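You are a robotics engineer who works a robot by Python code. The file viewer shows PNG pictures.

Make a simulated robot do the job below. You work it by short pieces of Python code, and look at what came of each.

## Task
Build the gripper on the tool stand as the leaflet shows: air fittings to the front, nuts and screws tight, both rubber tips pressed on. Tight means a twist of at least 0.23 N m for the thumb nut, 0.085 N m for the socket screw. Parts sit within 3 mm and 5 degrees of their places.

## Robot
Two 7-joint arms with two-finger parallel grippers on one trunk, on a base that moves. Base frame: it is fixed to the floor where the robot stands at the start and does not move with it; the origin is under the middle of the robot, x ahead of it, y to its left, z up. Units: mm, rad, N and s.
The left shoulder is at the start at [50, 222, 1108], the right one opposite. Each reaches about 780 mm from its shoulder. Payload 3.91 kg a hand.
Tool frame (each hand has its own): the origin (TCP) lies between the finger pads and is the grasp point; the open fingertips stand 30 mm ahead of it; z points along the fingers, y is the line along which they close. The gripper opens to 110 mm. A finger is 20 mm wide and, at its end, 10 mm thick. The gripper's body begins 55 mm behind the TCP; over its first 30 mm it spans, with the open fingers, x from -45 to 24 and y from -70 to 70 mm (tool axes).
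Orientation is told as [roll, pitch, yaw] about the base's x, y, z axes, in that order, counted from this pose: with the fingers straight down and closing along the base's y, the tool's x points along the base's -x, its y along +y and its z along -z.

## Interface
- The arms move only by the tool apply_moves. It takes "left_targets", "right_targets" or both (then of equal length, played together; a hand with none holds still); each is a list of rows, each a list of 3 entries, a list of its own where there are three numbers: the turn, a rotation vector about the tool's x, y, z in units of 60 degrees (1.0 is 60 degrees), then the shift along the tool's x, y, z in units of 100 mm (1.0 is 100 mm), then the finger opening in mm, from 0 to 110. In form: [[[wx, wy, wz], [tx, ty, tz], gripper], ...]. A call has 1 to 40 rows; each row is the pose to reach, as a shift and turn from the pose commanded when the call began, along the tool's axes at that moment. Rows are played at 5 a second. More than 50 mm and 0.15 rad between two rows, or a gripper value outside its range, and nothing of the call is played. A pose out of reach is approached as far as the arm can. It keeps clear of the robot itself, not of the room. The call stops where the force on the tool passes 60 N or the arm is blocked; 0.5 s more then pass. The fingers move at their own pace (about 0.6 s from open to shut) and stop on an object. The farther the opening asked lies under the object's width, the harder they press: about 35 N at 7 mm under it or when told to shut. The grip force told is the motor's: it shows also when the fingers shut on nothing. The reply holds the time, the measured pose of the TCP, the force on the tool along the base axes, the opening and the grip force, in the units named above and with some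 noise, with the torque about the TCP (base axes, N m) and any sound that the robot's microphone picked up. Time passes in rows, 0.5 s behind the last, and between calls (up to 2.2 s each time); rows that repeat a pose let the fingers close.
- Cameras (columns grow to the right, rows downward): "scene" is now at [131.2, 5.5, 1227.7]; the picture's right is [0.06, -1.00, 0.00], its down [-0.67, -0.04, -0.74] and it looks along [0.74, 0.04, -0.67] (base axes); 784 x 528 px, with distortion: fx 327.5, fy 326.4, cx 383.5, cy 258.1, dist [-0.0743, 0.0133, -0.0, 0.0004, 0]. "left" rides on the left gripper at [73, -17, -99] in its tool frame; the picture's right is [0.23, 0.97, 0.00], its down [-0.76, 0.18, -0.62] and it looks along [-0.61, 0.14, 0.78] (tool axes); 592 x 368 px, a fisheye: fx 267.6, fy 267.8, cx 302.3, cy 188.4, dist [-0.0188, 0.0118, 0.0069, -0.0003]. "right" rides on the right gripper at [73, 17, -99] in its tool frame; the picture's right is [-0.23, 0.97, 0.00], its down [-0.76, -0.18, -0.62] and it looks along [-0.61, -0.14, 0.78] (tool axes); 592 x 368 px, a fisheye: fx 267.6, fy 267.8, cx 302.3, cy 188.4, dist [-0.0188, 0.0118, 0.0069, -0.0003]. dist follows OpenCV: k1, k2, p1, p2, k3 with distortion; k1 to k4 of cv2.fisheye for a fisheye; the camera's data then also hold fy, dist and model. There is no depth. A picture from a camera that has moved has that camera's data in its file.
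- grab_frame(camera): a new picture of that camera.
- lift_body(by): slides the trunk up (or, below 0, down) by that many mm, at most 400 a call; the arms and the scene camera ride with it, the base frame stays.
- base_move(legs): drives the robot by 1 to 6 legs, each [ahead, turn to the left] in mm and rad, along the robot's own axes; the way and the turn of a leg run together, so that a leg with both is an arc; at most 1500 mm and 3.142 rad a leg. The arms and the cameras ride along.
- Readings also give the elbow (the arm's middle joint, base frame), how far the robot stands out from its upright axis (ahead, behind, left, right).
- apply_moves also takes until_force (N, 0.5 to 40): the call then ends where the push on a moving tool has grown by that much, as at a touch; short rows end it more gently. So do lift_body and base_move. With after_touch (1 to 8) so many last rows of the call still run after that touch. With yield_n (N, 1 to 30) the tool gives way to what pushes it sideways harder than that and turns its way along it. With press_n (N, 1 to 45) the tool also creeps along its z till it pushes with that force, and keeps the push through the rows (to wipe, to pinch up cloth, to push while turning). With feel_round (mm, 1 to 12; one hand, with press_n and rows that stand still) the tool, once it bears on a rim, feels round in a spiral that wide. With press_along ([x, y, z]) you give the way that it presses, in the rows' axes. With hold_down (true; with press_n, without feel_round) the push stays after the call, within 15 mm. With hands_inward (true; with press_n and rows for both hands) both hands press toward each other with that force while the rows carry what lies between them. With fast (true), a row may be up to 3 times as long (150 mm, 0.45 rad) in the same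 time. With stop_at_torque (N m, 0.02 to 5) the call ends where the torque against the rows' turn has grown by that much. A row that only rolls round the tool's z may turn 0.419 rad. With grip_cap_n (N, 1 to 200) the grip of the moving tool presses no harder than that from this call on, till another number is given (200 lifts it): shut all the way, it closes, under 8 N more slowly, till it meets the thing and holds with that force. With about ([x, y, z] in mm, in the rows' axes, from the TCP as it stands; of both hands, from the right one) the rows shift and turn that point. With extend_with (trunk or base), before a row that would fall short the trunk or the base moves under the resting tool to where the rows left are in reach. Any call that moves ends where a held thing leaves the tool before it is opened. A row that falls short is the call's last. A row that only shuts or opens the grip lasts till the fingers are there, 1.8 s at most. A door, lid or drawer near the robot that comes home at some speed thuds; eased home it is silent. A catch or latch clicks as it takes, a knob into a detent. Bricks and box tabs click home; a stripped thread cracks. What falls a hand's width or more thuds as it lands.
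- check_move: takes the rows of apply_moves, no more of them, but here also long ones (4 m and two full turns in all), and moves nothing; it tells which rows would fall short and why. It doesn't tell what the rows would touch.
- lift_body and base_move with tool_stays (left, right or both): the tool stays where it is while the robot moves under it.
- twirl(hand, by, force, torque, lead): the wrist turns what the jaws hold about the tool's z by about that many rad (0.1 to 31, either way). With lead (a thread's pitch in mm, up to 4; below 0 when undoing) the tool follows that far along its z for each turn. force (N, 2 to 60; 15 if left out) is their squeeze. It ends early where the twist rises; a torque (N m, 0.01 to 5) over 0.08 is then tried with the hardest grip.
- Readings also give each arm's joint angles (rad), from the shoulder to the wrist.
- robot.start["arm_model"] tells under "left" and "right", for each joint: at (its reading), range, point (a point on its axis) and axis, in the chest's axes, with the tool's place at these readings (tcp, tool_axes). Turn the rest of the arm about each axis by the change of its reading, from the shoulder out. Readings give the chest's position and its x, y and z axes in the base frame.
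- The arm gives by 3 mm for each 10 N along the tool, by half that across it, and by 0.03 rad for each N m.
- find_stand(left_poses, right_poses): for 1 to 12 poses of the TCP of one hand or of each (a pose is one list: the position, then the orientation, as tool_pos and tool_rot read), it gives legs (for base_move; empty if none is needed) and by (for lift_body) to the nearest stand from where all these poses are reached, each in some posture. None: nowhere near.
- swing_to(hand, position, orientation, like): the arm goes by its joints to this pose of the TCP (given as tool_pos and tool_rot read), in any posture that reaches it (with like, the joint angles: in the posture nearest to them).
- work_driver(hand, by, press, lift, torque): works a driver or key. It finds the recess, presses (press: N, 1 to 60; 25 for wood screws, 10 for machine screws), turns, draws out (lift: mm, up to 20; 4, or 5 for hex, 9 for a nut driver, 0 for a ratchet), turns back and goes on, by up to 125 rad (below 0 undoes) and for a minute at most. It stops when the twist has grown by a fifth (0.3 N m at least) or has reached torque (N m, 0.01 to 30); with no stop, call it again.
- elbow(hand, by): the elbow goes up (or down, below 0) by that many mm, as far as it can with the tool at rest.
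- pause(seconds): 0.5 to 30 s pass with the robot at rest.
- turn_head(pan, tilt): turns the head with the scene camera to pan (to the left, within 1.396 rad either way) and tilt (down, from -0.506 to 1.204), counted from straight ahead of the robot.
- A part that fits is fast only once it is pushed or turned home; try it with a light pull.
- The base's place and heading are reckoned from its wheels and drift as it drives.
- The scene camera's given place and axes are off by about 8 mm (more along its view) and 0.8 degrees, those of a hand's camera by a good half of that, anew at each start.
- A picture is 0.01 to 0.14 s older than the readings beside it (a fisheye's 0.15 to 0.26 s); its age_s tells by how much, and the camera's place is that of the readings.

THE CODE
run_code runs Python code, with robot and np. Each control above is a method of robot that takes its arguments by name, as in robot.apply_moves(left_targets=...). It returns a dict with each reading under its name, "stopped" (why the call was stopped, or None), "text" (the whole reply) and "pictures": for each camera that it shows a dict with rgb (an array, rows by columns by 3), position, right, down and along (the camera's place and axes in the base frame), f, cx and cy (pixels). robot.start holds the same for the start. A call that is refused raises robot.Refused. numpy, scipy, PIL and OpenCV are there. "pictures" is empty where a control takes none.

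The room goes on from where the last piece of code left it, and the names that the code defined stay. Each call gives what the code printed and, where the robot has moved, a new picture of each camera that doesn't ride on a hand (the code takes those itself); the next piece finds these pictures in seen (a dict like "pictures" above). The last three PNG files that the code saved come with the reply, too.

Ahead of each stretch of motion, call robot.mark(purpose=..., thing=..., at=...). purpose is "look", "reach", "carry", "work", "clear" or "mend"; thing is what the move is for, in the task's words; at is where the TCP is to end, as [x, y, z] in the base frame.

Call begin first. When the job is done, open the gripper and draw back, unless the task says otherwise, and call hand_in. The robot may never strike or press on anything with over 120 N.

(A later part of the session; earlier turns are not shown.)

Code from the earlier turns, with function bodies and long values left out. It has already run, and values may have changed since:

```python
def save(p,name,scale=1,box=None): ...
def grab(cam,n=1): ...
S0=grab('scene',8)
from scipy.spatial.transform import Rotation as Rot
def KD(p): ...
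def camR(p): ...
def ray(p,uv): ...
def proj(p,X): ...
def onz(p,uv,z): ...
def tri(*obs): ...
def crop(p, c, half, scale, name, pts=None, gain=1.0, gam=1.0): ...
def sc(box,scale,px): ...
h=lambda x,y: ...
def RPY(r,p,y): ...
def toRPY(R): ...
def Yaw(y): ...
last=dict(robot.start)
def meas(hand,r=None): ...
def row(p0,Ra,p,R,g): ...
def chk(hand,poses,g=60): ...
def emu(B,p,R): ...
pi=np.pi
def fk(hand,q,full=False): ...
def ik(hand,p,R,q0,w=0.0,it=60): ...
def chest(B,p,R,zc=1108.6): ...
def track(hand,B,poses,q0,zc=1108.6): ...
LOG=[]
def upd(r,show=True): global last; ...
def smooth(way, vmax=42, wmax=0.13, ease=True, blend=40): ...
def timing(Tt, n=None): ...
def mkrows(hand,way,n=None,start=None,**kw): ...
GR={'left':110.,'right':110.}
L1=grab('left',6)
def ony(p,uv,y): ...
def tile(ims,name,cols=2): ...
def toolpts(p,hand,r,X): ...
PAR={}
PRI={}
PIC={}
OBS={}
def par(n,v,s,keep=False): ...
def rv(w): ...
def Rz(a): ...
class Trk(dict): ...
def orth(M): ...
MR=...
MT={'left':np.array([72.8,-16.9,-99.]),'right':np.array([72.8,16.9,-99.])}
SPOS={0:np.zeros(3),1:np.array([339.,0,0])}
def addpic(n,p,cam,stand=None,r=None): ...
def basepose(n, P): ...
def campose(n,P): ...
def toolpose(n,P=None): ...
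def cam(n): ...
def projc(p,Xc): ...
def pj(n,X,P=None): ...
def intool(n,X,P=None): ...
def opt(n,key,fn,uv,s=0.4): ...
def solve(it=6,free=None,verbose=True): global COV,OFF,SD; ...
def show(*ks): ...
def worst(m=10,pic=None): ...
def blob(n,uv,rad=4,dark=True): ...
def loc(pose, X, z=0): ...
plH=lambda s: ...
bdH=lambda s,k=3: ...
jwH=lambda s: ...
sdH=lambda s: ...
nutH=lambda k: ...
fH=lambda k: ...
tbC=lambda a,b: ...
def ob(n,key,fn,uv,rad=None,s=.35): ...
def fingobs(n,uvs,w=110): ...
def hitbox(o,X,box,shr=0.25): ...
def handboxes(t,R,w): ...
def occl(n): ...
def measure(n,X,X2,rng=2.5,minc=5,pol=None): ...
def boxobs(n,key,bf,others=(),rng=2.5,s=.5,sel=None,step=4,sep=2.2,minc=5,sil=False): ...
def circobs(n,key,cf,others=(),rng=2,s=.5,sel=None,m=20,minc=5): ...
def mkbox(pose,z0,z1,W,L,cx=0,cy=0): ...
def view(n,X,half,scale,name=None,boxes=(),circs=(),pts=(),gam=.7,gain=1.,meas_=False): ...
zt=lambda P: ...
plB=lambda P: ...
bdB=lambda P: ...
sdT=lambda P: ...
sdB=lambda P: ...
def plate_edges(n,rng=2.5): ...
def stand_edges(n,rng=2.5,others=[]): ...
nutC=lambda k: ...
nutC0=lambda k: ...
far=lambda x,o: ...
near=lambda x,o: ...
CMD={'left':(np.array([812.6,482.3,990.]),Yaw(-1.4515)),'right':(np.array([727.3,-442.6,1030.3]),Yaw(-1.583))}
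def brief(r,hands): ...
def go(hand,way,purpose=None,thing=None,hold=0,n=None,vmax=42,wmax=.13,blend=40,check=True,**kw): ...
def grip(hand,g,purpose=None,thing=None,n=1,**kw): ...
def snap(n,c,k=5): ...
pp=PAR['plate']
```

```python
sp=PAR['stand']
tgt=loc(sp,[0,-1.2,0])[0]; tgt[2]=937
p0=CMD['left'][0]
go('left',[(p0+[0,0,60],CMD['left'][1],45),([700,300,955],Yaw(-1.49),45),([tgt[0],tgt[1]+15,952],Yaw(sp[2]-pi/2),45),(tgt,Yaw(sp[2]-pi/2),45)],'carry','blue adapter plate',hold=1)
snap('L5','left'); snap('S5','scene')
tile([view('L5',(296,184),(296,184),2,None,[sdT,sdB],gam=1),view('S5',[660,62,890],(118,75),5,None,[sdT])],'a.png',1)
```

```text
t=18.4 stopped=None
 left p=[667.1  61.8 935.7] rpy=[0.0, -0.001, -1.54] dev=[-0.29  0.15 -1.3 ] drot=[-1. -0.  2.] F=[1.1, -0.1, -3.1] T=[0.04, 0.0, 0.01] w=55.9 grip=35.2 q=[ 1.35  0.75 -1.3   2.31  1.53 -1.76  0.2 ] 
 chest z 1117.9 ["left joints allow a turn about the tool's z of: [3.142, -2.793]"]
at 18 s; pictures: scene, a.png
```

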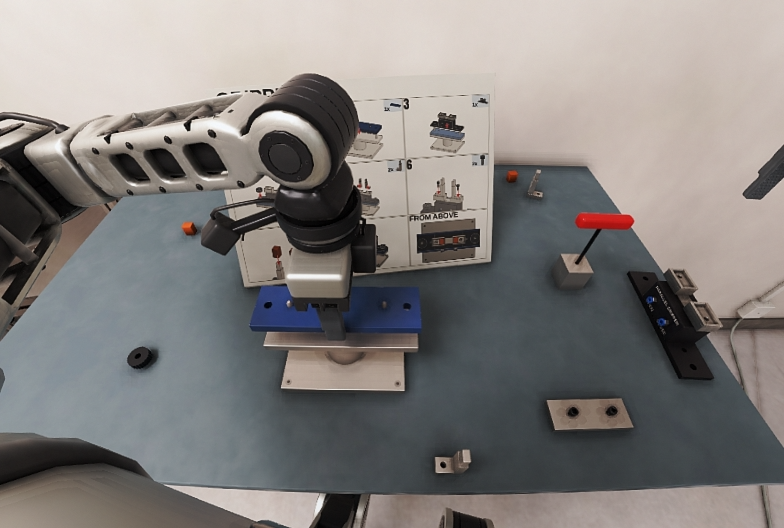

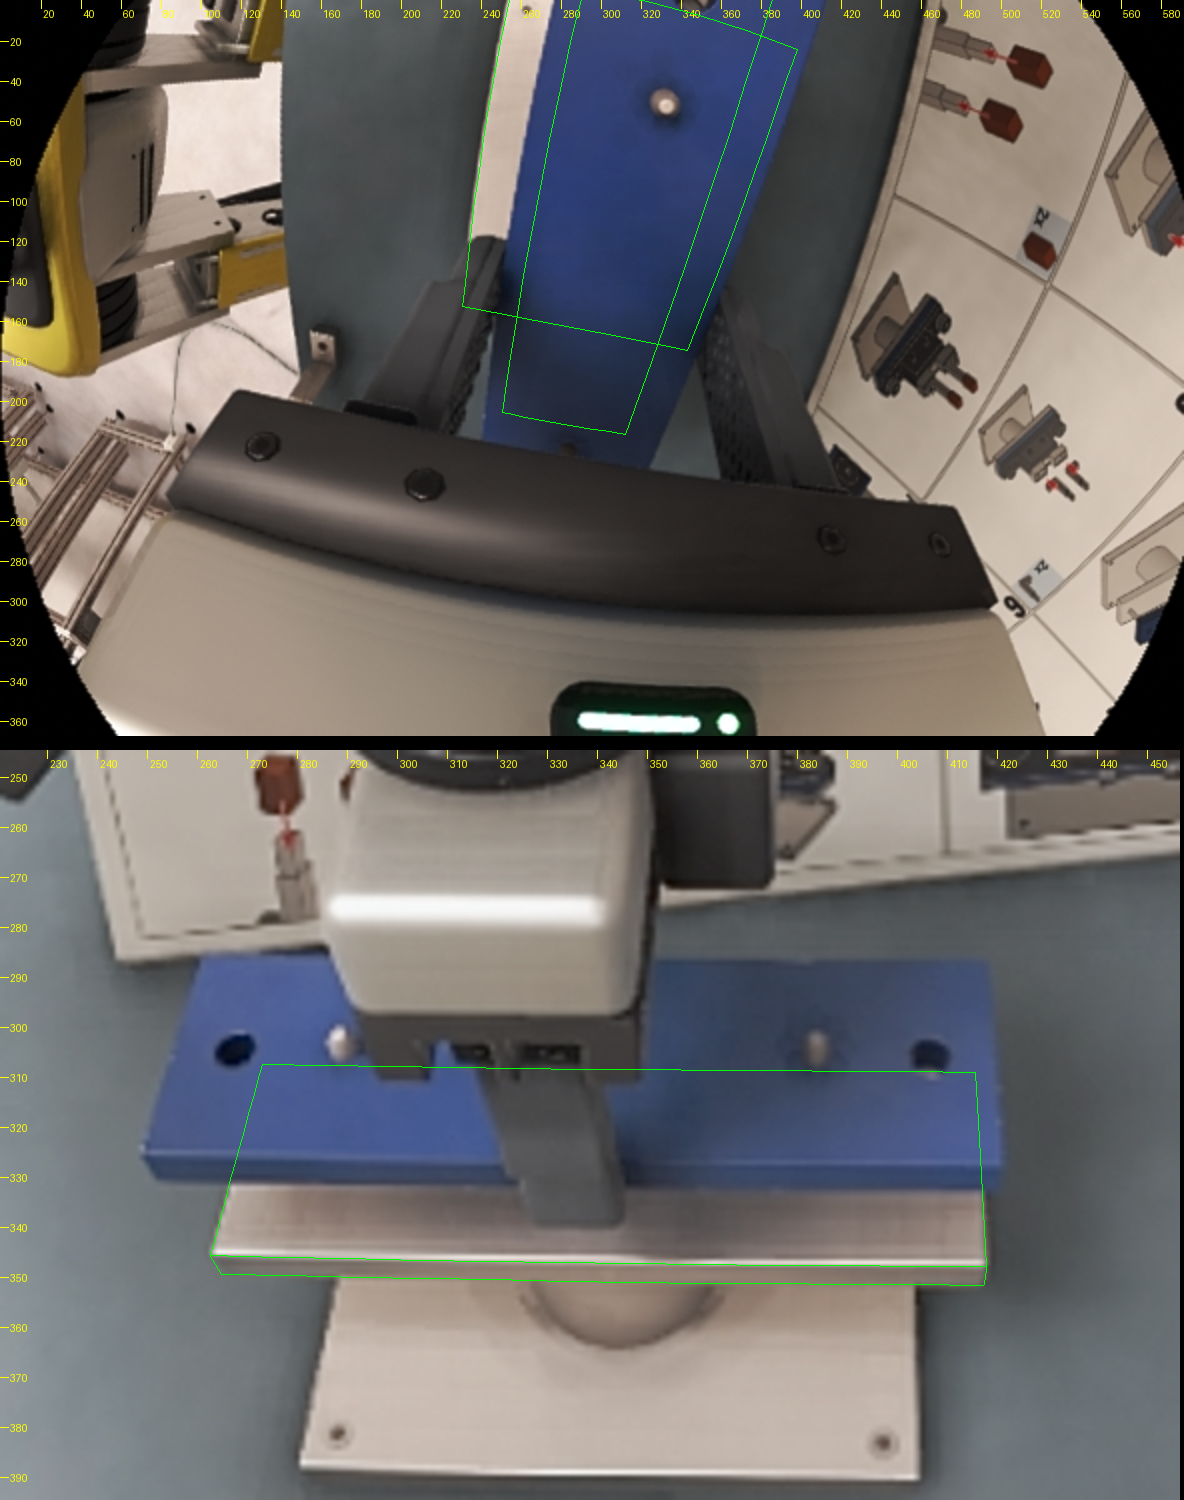

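```python
def held(pic,key,Rrel):
    def f(P):
        t,R=toolpose(pic,P); e=P[key]; return t+R@e[:3],R@rv(e[3:])@Rrel
    return f
Rrel_pl=Yaw(-pi/2).T
par('plh',[1.2,0,26.5,0,0,0],np.array([1.5,.2,1.5,.003,.01,.003]))
plHB=lambda pic:(lambda P:(*held(pic,'plh',Rrel_pl)(P),P['pl_d'][[1,0,2]]/2))
def plHH(pic,s):
    def f(P):
        t,R=held(pic,'plh',Rrel_pl)(P); return t+R@np.array([0,s*P['pl_d'][3],P['pl_d'][2]/2])
    return f
ob('L4','n1',nutH('nut1'),(69,226),4)
ob('L5','f1',fH('f1'),(160.5,172.5),3.5)
ob('S5','plL',plHH('L5',1),(267.6,304.4),6);opt('S5','plR',plHH('L5',-1),(406.5,305.8),.5)
ob('S5','sR',sdH(-1),(397.1,383.2),3);ob('S5','sL',sdH(1),(288,381.2),3);ob('S5','f1',fH('f1'),(442.8,464.5),4.5);ob('S5','n1',nutH('nut1'),(137.5,355.5),4.5)
ob('S5','bN',bdH(-1),(692.6,366.6),5);ob('S5','bF',bdH(1),(645,278),4)
# the plate still lay on the table in L4
def ontable(pic,key,Rrel,pose,hz):
    def f(P):
        t,R=held(pic,key,Rrel)(P); return np.r_[(t[2]-zt(P)-hz(P))/.15,R[2,0]/.003,R[2,1]/.002,((t[:2]-P[pose][:2])@Rz(P[pose][2])[:2,1])/.3]
    return f
OBS[('L4','ontable')]=ontable('L4','plh',Rrel_pl,'plate',lambda P:P['pl_d'][2]/2)
for rng in(3,1.5):
    for n in('L4','L5'): boxobs(n,'plB',plHB(n),rng=rng,sil=True,sel=lambda l,u:u[1]<125 or n=='L5')
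    boxobs('S5','plB',plHB('L5'),rng=rng,sel=lambda l,u:not(280<u[0]<352) and not(l[0]==-1 and l[2]==1))
    stand_edges('S5',rng,[plHB('L5')]); stand_edges('L5',rng,[plHB('L5')])
    solve(3)
worst(8); show('m_left','zt','plh','pl_d','stand','sd_d','n_L5','n_S5')
def rel(t,R,pose): return Rz(pose[2]).T@(t-[pose[0],pose[1],0]),Rot.from_matrix(Rz(pose[2]).T@R).as_rotvec()*1000
print('plate vs stand',rel(*held('L5','plh',Rrel_pl)(PAR),PAR['stand']),'top',zt(PAR)+PAR['sd_d'][2], 'tool',toolpose('L5')[0])
tile([view('L5',(296,134),(150,134),3,None,[sdB,plHB('L5')],gam=1,meas_=True),view('S5',[660,62,890],(118,75),5,None,[sdT,plHB('L5')],meas_=True)],'a.png',1)
```

```text
moved L4 n1 (69, 226) [ 69.57 227.33]
rms 0.4118174104987426 n 896 step 0.09703928080028024
rms 0.4107005227676238 n 896 step 0.05619950247605849
[(3.5, ('L5', 'f1')), (2.4, ('L5', 'read')), (2.1, ('L4', 'read')), (1.9, ('S0', 'tb-1-1')), (1.8, ('S0', 'bF')), (1.7, ('L2', 'n1b')), (1.5, ('L4', 'n1')), (1.5, ('L3', 'read'))]
m_left [ 0.7273  2.9739  2.4616  0.0071 -0.0056 -0.0013] +- [0.242  0.4133 0.4656 0.0018 0.0013 0.0011]
zt [797.771] +- [0.632]
plh [ 1.778  0.195 26.592 -0.001 -0.002  0.002] +- [0.482 0.122 0.591 0.002 0.002 0.001]
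pl_d [189.873  55.873  11.32   80.105  54.006] +- [0.315 0.156 0.221 0.17  0.52 ]
stand [667.5867  62.9104   0.0285] +- [0.473 0.502 0.002]
sd_d [190.073  55.734  65.321 160.282 119.912   9.991  71.317  50.368] +- [0.437 0.32  0.627 0.347 0.776 0.529 0.225 0.433]
n_L5 [ 0.3226  0.0887 -0.4172  0.0015  0.0006  0.0002] +- [0.2707 0.2574 0.2644 0.0009 0.0009 0.0009]
n_S5 [-0.0147 -0.0267  0.0397  0.0002 -0.0002 -0.0003] +- [0.3108 0.3014 0.2925 0.001  0.0009 0.0009]
plate vs stand (array([ -2.5 ,   0.45, 909.82]), array([-3.57, -1.05, -0.14])) top 863.0918839605947 tool [664.92  61.55 936.41]
at 18 s; pictures: a.png
```

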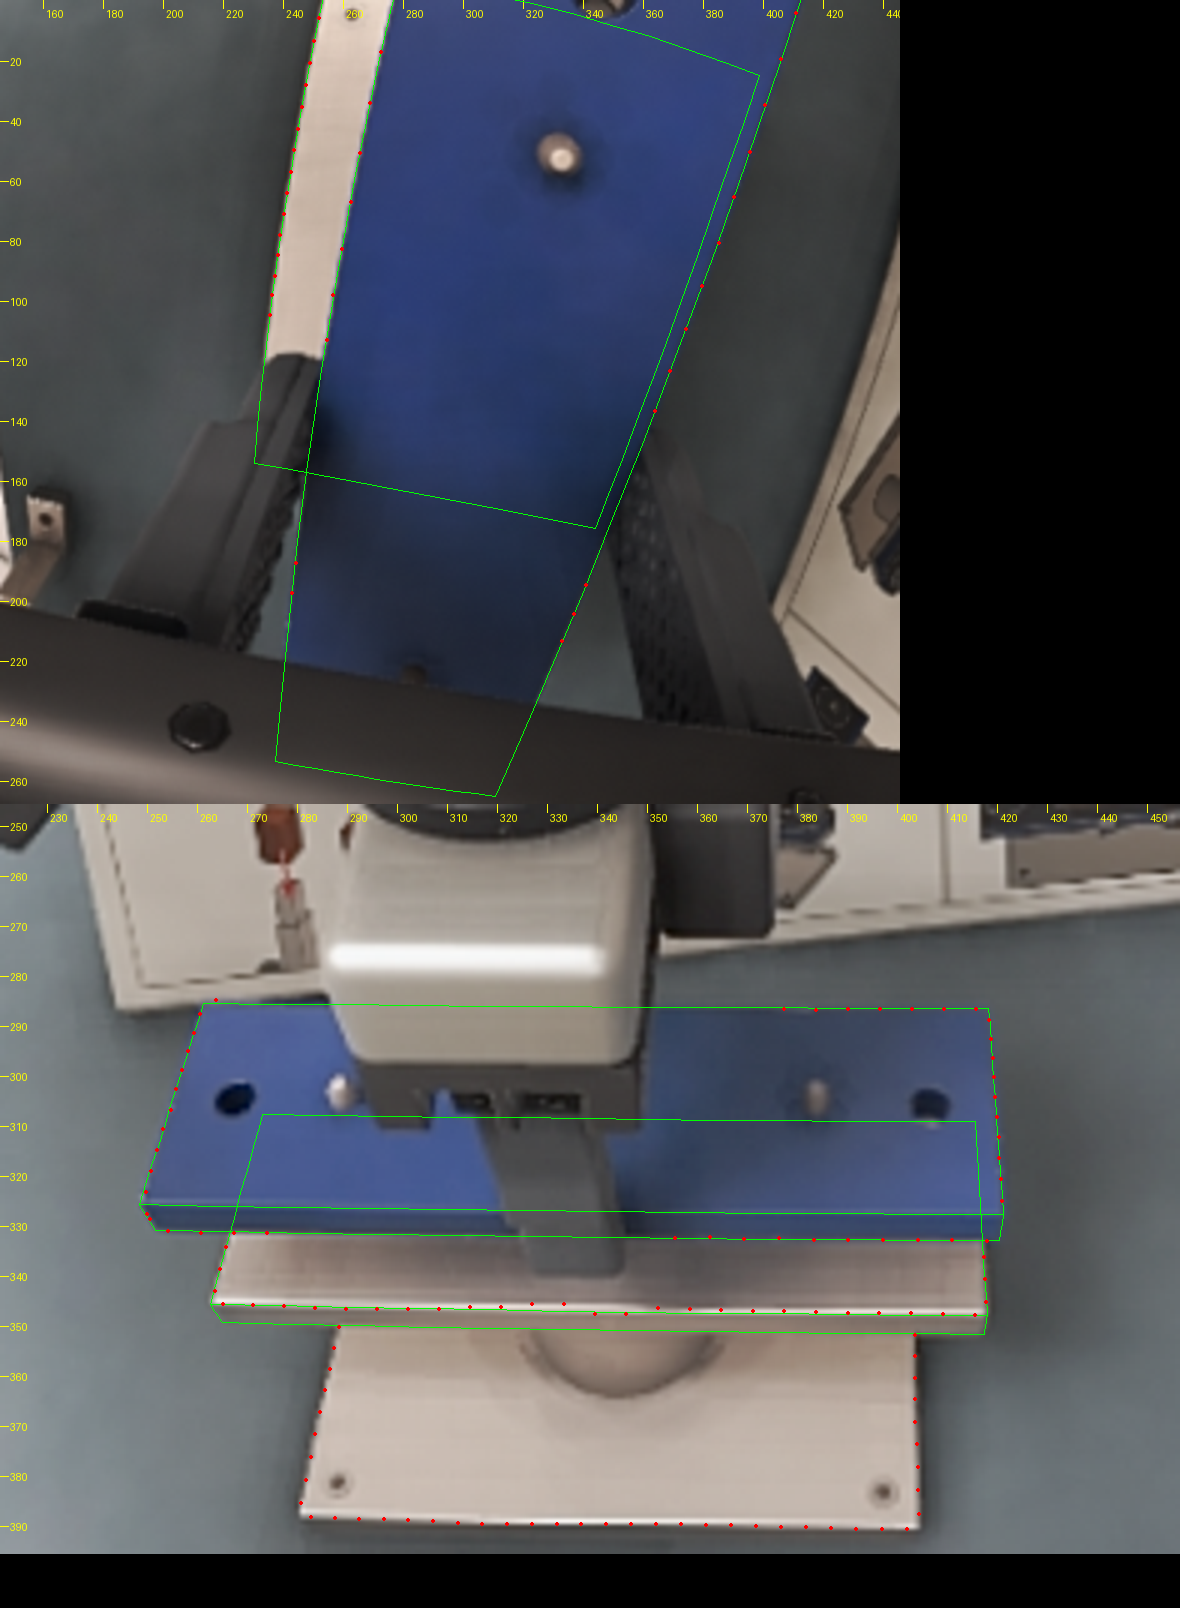

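```python
PIC['L0']['r']=robot.start;PIC['R0']['r']=robot.start;PIC['L1']['r']=LOG[1];PIC['R1']['r']=LOG[1];PIC['L2']['r']=LOG[3];PIC['R2']['r']=LOG[3]
def rawtool(n):
    c=PIC[n];hd=c['cam'];Rt=c['R']@MR[hd].T; return c['t']-Rt@MT[hd],Rt
for n in('L0','L1','L2','L3','L4','L5','R0','R1','R2'):
    t,R=rawtool(n); tm,Rm=meas(PIC[n]['cam'],PIC[n]['r']); print(n,t,t-tm,Rot.from_matrix(R@Rm.T).as_rotvec()*1000,PAR['n_'+n][:3],PAR['n_'+n][3:]*1000)
p=grab('right',1);addpic('tmp',p,'right');print(rawtool('tmp')[0],meas('right')[0],rawtool('R2')[0]);del PIC['tmp'],PAR['n_tmp']
stud=lambda s,z=898.5:(lambda P:(loc(P['stand'],[0,s*80,z])[0],np.eye(3),3.5))
hole=lambda dz:(lambda P:(plHH('L5',1)(P)-[0,0,dz],np.eye(3),4.5))
tile([view('L5',(345,15),(30,15),20,None,gam=.6),view('L5',(345,15),(30,15),20,None,circs=[stud(1),hole(0),hole(11.5)],gam=.6)],'a.png',1)
```

```text
L0 [ 434.18  313.11 1123.21] [-0.92  0.21  0.51] [1.48 0.79 1.24] [ 0.05 -0.05  0.1 ] [-0.42 -0.79 -0.69]
L1 [361.47 570.38 990.28] [-1.23  0.48  0.68] [ 0.66  1.18 -1.47] [-0.06  0.09 -0.13] [ 0.97 -0.28 -0.82]
L2 [811.93 481.93 989.81] [-0.77 -0.27 -0.49] [-0.68  0.08 -0.33] [ 0.02 -0.03 -0.22] [ 0.31  0.98 -0.18]
L3 [809.41 496.85 877.08] [-1.39 -0.15  0.58] [ 0.95 -1.23  0.81] [ 0.37 -0.24  0.15] [-0.83 -0.72 -0.49]
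L4 [811.47 494.   830.11] [-0.23 -2.6  -0.09] [ 2.78  2.   -1.52] [-0.04  0.75 -0.1 ] [-0.09  1.23  0.38]
L5 [664.56  61.31 936.94] [-2.54 -0.49  1.24] [-2.29 -0.11 -1.2 ] [ 0.32  0.09 -0.42] [1.46 0.63 0.16]
R0 [ 458.43  -66.13 1088.52] [-0.27 -1.03 -0.88] [ 4.62  2.51 -3.24] [-0.01 -0.08  0.07] [-0.12 -0.5   0.52]
R1 [ 471.76 -351.94 1030.54] [-0.44 -1.14  0.14] [-2.14 -0.66  0.63] [0.06 0.   0.06] [-0.22  0.53 -0.19]
R2 [ 726.92 -444.25 1030.51] [-0.58 -1.35 -0.79] [-0.18 -1.32 -0.15] [-0.1   0.13 -0.  ] [ 0.44 -0.54 -0.39]
[ 726.98 -444.34 1030.41] [ 727.6 -443.  1031.2] [ 726.92 -444.25 1030.51]
at 18 s; pictures: a.png
```

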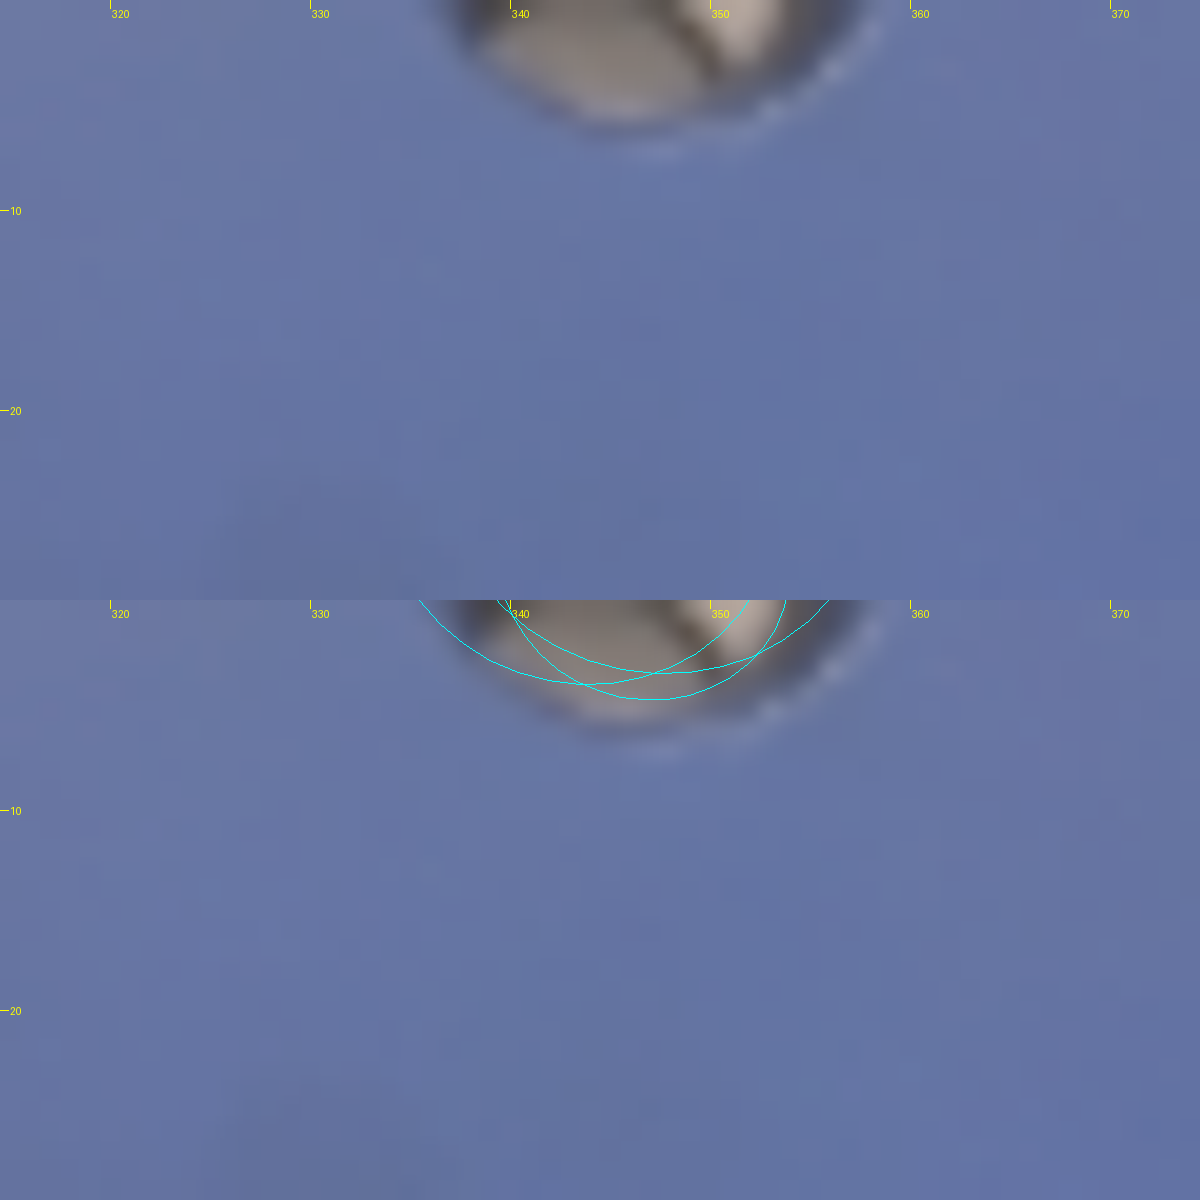

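```python
def readobs(n,sp=.4,sr=.0013):
    c=PIC[n]['cam']; t,R=meas(c,PIC[n]['r'])
    def f(P):
        tt,RR=toolpose(n,P); s=P['st%d'%PIC[n]['st']]; Z=Rz(s[2]); o=SPOS[PIC[n]['st']]
        E=(Z@R).T@RR
        return np.r_[(tt-(Z@(t-o)+o+[s[0],s[1],0]))/sp,np.array([E[2,1]-E[1,2],E[0,2]-E[2,0],E[1,0]-E[0,1]])/2/sr]
    OBS[(n,'read')]=f
def setnoise(cp,cr,rp,rr):
    for n in PIC:
        if PIC[n]['cam']!='scene':
            PRI['n_'+n]=(np.zeros(6),np.array([cp]*3+[cr]*3)); readobs(n,rp,rr)
for cfg in [(.2,.0007,3,.01),(3,.01,.3,.001),(1,.002,.5,.0013)]:
    setnoise(*cfg); solve(4); worst(7)
    print(cfg,'plate vs stand',rel(*held('L5','plh',Rrel_pl)(PAR),PAR['stand']),'zt',zt(PAR),'top',zt(PAR)+PAR['sd_d'][2], 'tool',toolpose('L5')[0],PAR['stand'],PAR['plh'])
    tot=sum(np.sum(f(PAR)**2) for k,f in OBS.items() if k[1]!='read'); print('chi2',tot, 'prior',sum(np.sum(((PAR[k]-PRI[k][0])/PRI[k][1])**2) for k in PAR if k[:2]=='n_'),'read',sum(np.sum(f(PAR)**2) for k,f in OBS.items() if k[1]=='read'))
```

```text
rms 0.3919076465590228 n 932 step 0.029518188247757392
[(4.3, ('L5', 'f1')), (2.2, ('L4', 'n1')), (1.9, ('S0', 'bF')), (1.8, ('S0', 'tb-1-1')), (1.7, ('L2', 'n1b')), (1.5, ('L3', 'n1')), (1.5, ('R0', 'tb-1-1'))]
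(0.2, 0.0007, 3, 0.01) plate vs stand (array([ -2.52,   0.52, 910.25]), array([-5.15, -1.5 , -0.95])) zt 797.849524367766 top 863.4117729884003 tool [664.67  61.27 936.85] [667.35  62.96   0.03] [ 2.22  0.21 26.59 -0.   -0.    0.  ]
chi2 227.30650754829662 prior 8.380622387194915 read 3.736253399040341
rms 0.4006365901786947 n 932 step 0.15906072105370347
[(2.6, ('L5', 'f1')), (1.8, ('S0', 'tb-1-1')), (1.8, ('S0', 'bF')), (1.5, ('L2', 'n1b')), (1.4, ('R0', 'read')), (1.3, ('S0', 'n1b')), (1.3, ('S2', 'n1b'))]
(3, 0.01, 0.3, 0.001) plate vs stand (array([ -2.2 ,   0.28, 909.09]), array([-0.25, -0.07,  1.04])) zt 797.7821343335053 top 862.9341754306528 tool [666.53  61.96 935.72] [668.87  62.77   0.03] [ 1.04  0.17 26.63 -0.    0.   -0.  ]
chi2 181.69164982587836 prior 4.653783603467861 read 32.14956486654575
rms 0.39765744237877376 n 932 step 0.021479057659307542
[(2.4, ('L5', 'f1')), (1.8, ('S0', 'tb-1-1')), (1.7, ('S0', 'bF')), (1.6, ('L2', 'n1b')), (1.3, ('R0', 'read')), (1.3, ('S0', 'n1b')), (1.2, ('S2', 'n1b'))]
(1, 0.002, 0.5, 0.0013) plate vs stand (array([ -2.31,   0.35, 909.35]), array([-1.96, -0.57,  0.25])) zt 797.824080973684 top 863.0631764839627 tool [665.91  61.97 935.88] [668.38  62.76   0.03] [ 1.11  0.18 26.53 -0.   -0.    0.  ]
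chi2 171.36014093068442 prior 23.90326892433881 read 31.805169480624915
at 18 s; pictures: none, as the robot has not moved
```

```python
p0,Ra=CMD['left']
p1=p0+[2.4,-.3,-1.5]
go('left',[(p1,Ra,45),(p1+[0,0,-41],Ra,45)],'carry','blue adapter plate',vmax=5,blend=.5,until_force=8)
```

```text
t=21.4 stopped=stopped in row 11 (left hand): the force on the tool changed by as much as was asked; the commanded pose now lies on the row's line, as far along as the tool got
 left p=[670.4  61.6 897.9] rpy=[0.0, -0.001, -1.54] dev=[0.61 0.25 3.4 ] drot=[-1. -0.  2.] F=[-0.1, 0.6, -2.2] T=[0.01, 0.03, -0.01] w=55.9 grip=35.3 q=[ 1.26  0.76 -1.37  2.29  1.4  -1.7   0.17] 
 chest z 1117.8 ["left joints allow a turn about the tool's z of: [3.142, -2.793]", "stopped in row 11 (left hand): the force on the tool changed by as much as was asked; the commanded pose now lies on the row's line, as far along as the tool got"]
at 21 s; pictures: scene
```

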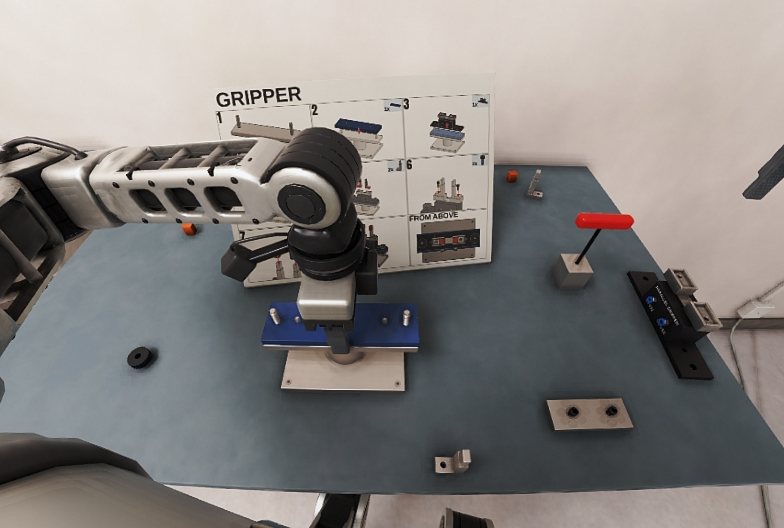

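```python
CMD['left']=(np.array([p1[0],p1[1],897.9]),Ra)
go('left',[(CMD['left'][0]+[0,0,-1.5],Ra,45)],'carry','blue adapter plate',n=2)
bp=PAR['body']
hsB=lambda P:mkbox(P['body'],zt(P)+P['bd_d'][2],zt(P)+P['hs_d'][2],P['hs_d'][1],P['hs_d'][0])
jwB=lambda s:(lambda P:mkbox(P['body'],zt(P)+P['jw_d'][3],zt(P)+P['jw_d'][2],P['jw_d'][1],P['jw_d'][0],0,s*P['jw_d'][4]))
par('hs_d',[84,38,52],10); par('jw_d',[38,23,68,54,29],10); PAR['bd_d'][:2]=[190,44]
tile([view('R2',[730,-430,830],(90,45),8,None,[bdB,hsB,jwB(1),jwB(-1)],gam=.6),view('S2',[730,-430,830],(60,62),8,None,[bdB,hsB,jwB(1),jwB(-1)],gam=.6)],'a.png',1)
```

```text
t=21.8 stopped=None
 left p=[670.3  61.6 897.9] rpy=[0.0, -0.001, -1.54] dev=[0.51 0.25 1.5 ] drot=[-1. -0.  2.] F=[0.4, 0.2, -0.2] T=[0.01, 0.08, -0.02] w=55.9 grip=34.8 q=[ 1.26  0.76 -1.37  2.3   1.4  -1.7   0.17] 
 chest z 1117.9 ["left joints allow a turn about the tool's z of: [3.142, -2.793]"]
at 22 s; pictures: scene, a.png
```

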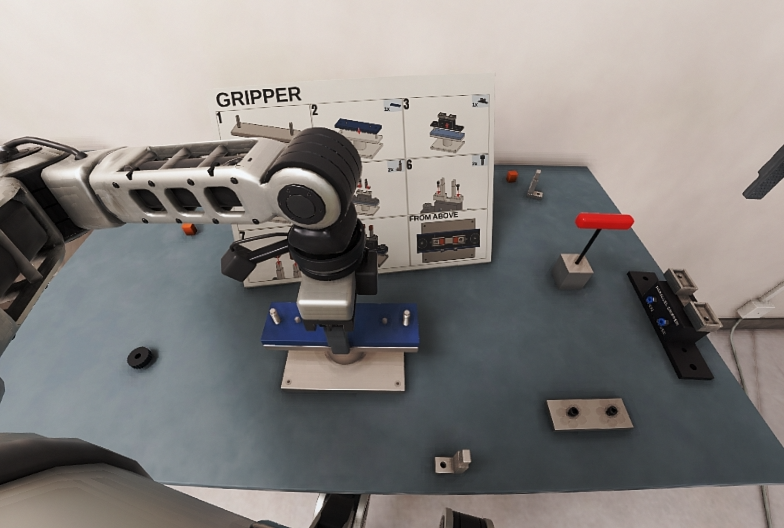

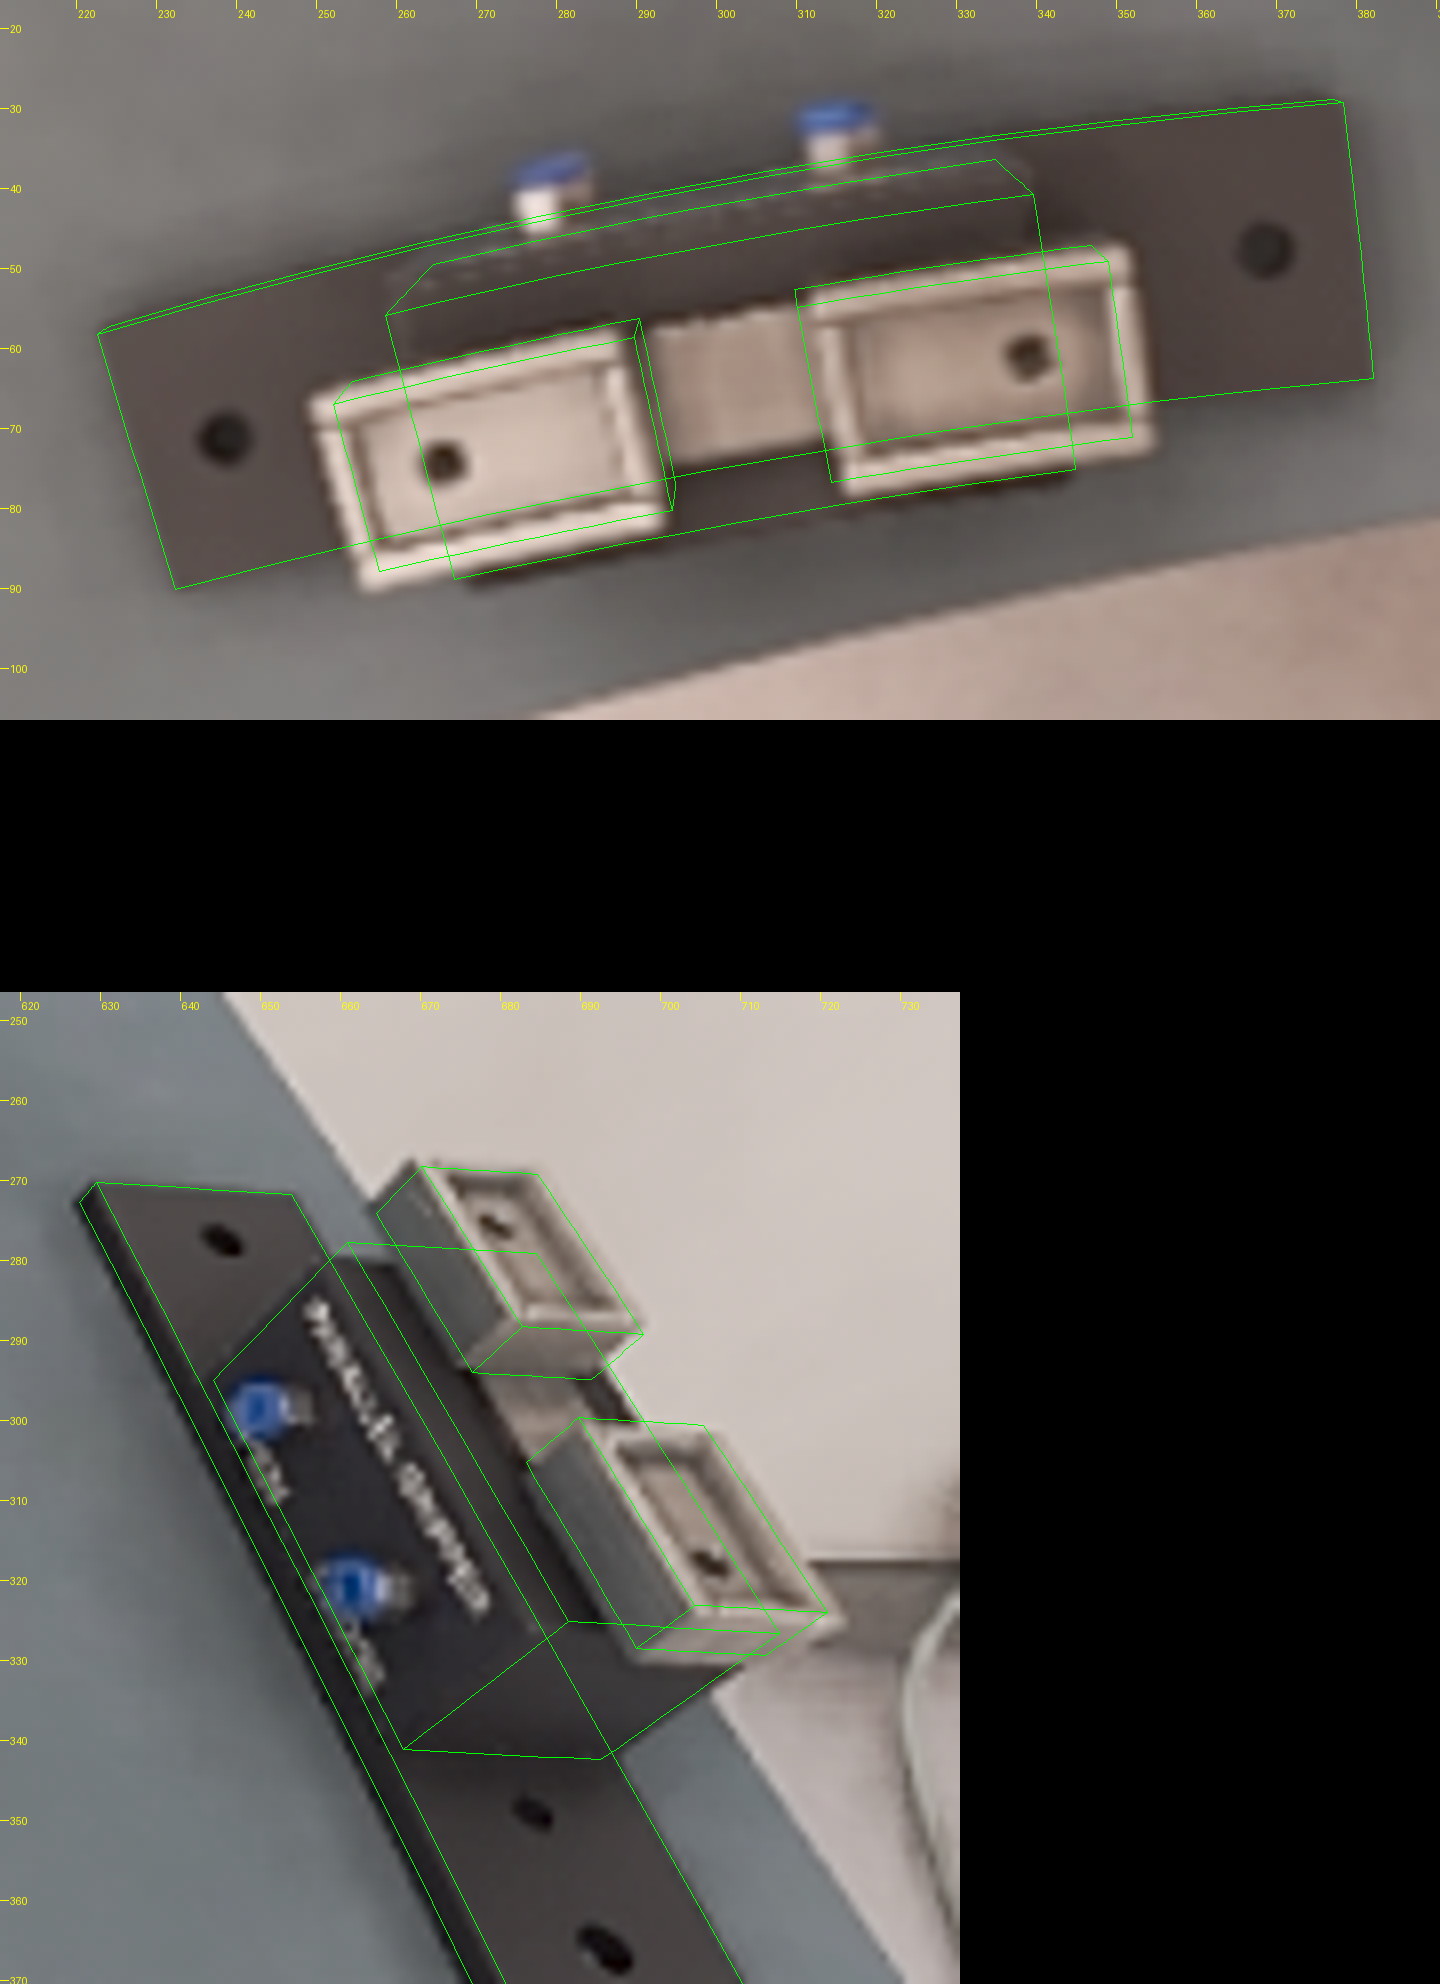

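```python
def toolcam(hand):
    m=PAR['m_'+hand]; R=MR[hand]@rv(m[3:]); p=dict(PIC['L1' if hand=='left' else 'R1']['p']); p.update(position=MT[hand]+MR[hand]@m[:3],right=R[:,0],down=R[:,1],along=R[:,2]); return p
def onx(p,uv,x):
    d=ray(p,uv); o=p['position']; return o+d*(x-o[0])/d[0]
tc=toolcam('left')
g=[]
for z in range(30,-56,-10):
    for y in(55,60,65,70,75): g.append(proj(tc,[9.5,y,z])); g.append(proj(tc,[9.5,-y,z]))
tile([crop(L1,(430,205),(55,60),7,None,g,gam=.7),crop(L1,(150,160),(60,60),7,None,g,gam=.7)],'a.png')
crop(S0,(480,130),(90,65),7,'b.png',gam=.7)
```

```text
at 22 s; pictures: a.png, b.png
```

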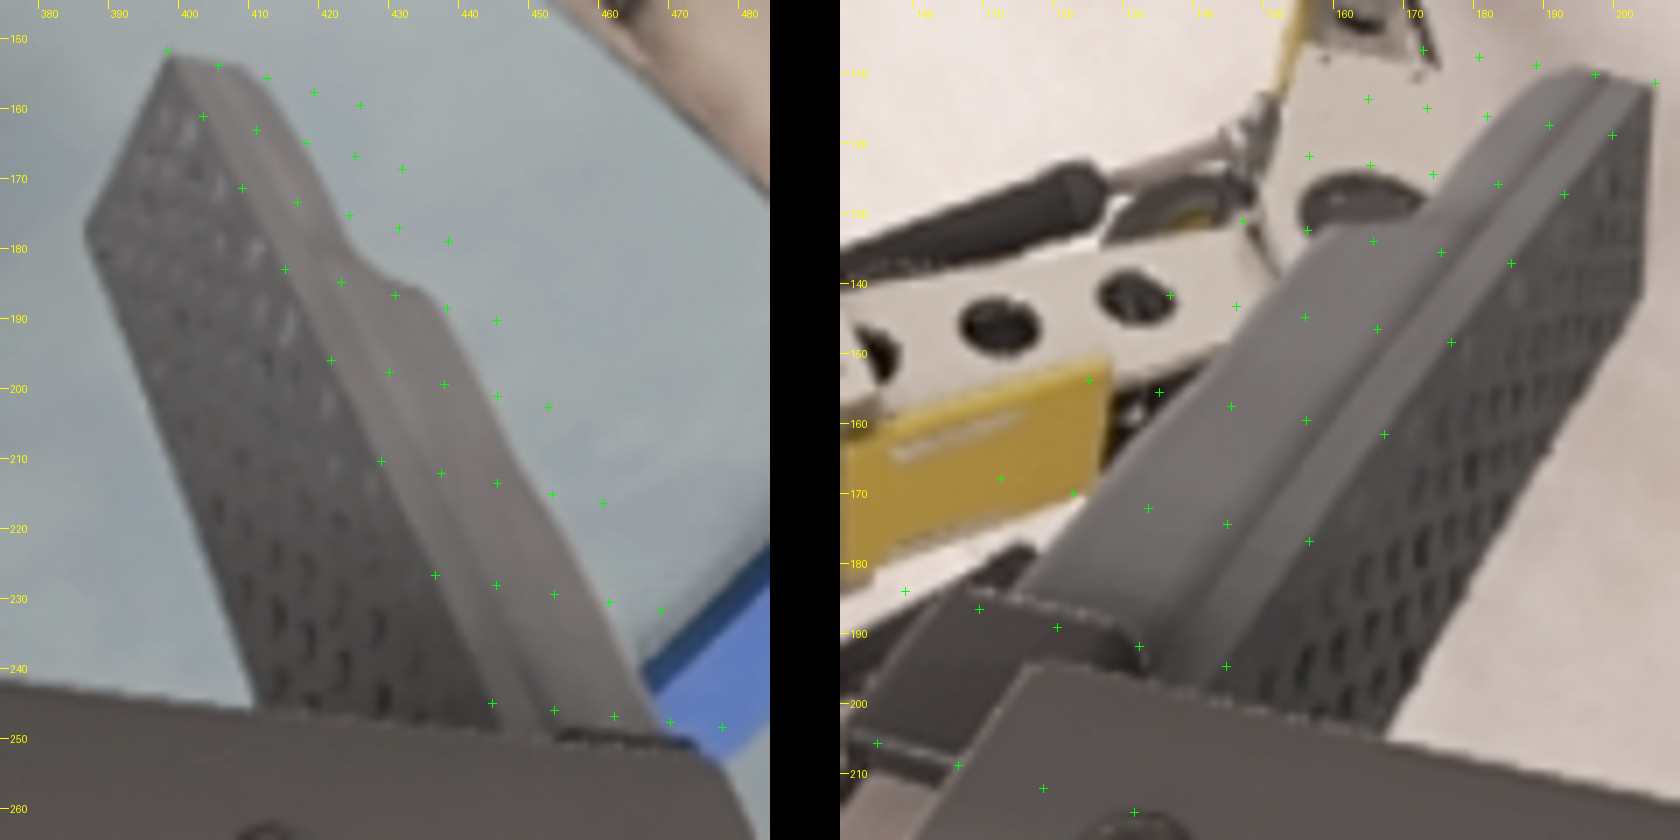

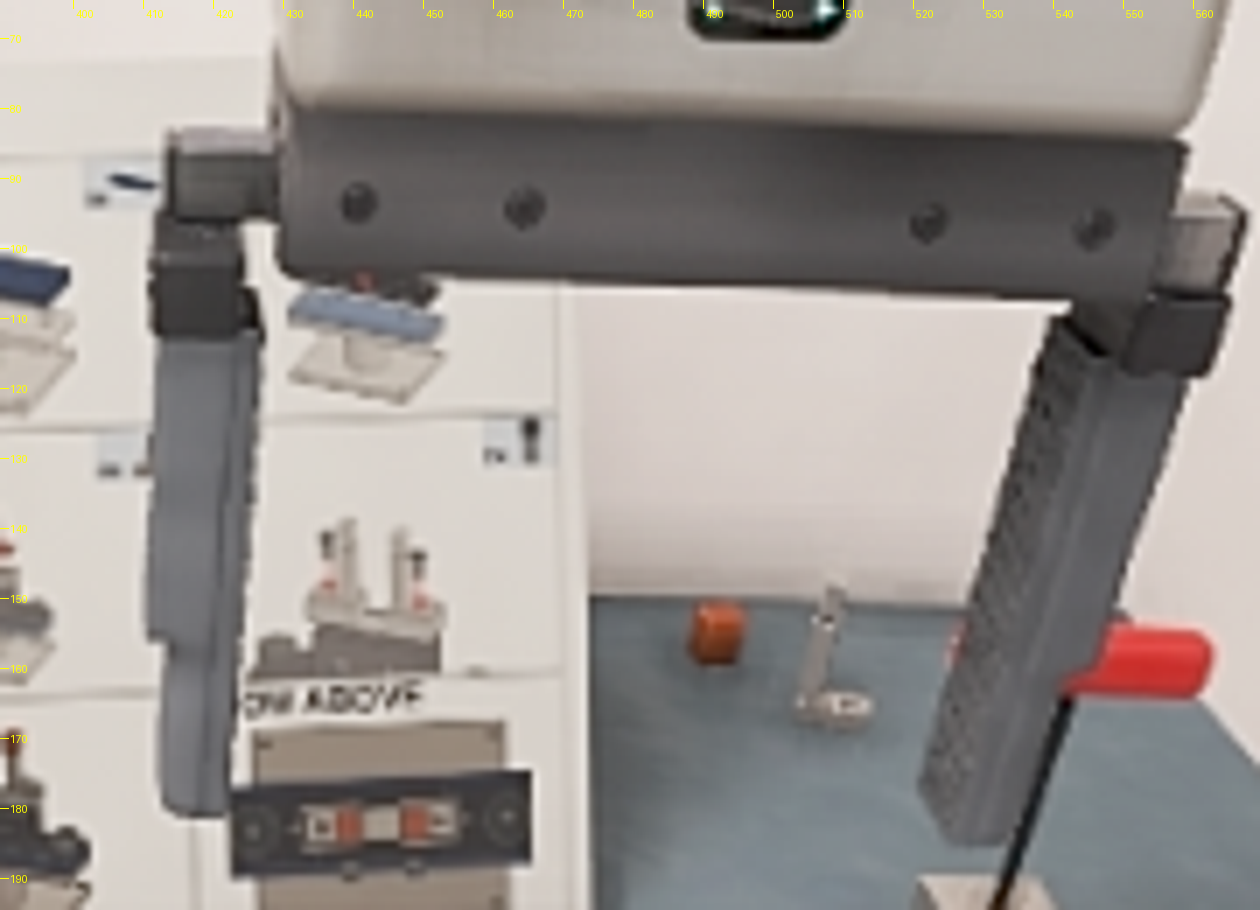

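```python
def go2(hand,pre,way,purpose,thing,**kw):
    # rows 'pre' (poses) first, then a smooth path
    st=CMD[hand]; rows=[row(*st,*q) for q in pre]; s0=pre[-1]
    at,Tt=smooth([s0]+list(way),**{k:kw.pop(k) for k in('vmax','wmax','blend') if k in kw})
    rows+=[row(*st,*at(t)) for t in timing(Tt)]
    t=robot.check_move(**{hand+'_targets':rows})['text']
    if 'every row' not in t: print('CHECK',t); return None
    robot.mark(purpose=purpose,thing=thing,at=[float(x) for x in way[-1][0]])
    r=upd(robot.apply_moves(**{hand+'_targets':rows},**kw),False)
    CMD[hand]=(np.array(way[-1][0],float),way[-1][1]); GR[hand]=float(way[-1][2]); brief(r,[hand])
    if r['stopped']: CMD[hand]=meas(hand,r)
    return r
p0,Ra=CMD['left']
go2('left',[(p0,Ra,72),(p0,Ra,72)],[(p0+[0,0,50],Ra,72)],'clear','blue adapter plate')
snap('L6','left')
n1=PAR['nut1']
go('left',[([650,260,945],Yaw(-1.05),55),([n1[0],n1[1],885],Yaw(-pi/4+.03),46)],'reach','thumb nut')
snap('L7','left'); snap('S7','scene')
bp=PAR['body']
print(bp)
tile([view('L6',(296,134),(150,134),3,None,[sdB,sdT],gam=.8),view('S7',[660,62,860],(100,55),7,None,[sdT])],'a.png',1)
```

```text
t=23.9 stopped=None
 left p=[669.5  59.6 947.2] rpy=[0.0, -0.001, -1.54] dev=[-0.29 -1.75  0.8 ] drot=[-1. -0.  2.] F=[0.7, 0.2, -0.1] T=[-0.01, 0.0, -0.02] w=71.6 grip=0.0 q=[ 1.36  0.74 -1.28  2.29  1.56 -1.78  0.2 ] 
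 chest z 1117.9 ["left joints allow a turn about the tool's z of: [3.142, -2.793]"]
t=26.0 stopped=None
 left p=[633.7 354.8 883.4] rpy=[0.003, 0.0, -0.758] dev=[-2.76 -0.9  -1.6 ] drot=[ 2. -2. -3.] F=[0.7, -0.5, 0.5] T=[0.03, -0.02, 0.0] w=46.7 grip=0.1 q=[ 1.11  2.   -1.41  2.39  1.5  -1.25 -0.13] 
 chest z 1114.3 ["left joints allow a turn about the tool's z of: [2.793, -3.142]"]
[ 731.22 -428.85   -1.62]
at 26 s; pictures: scene, a.png
```

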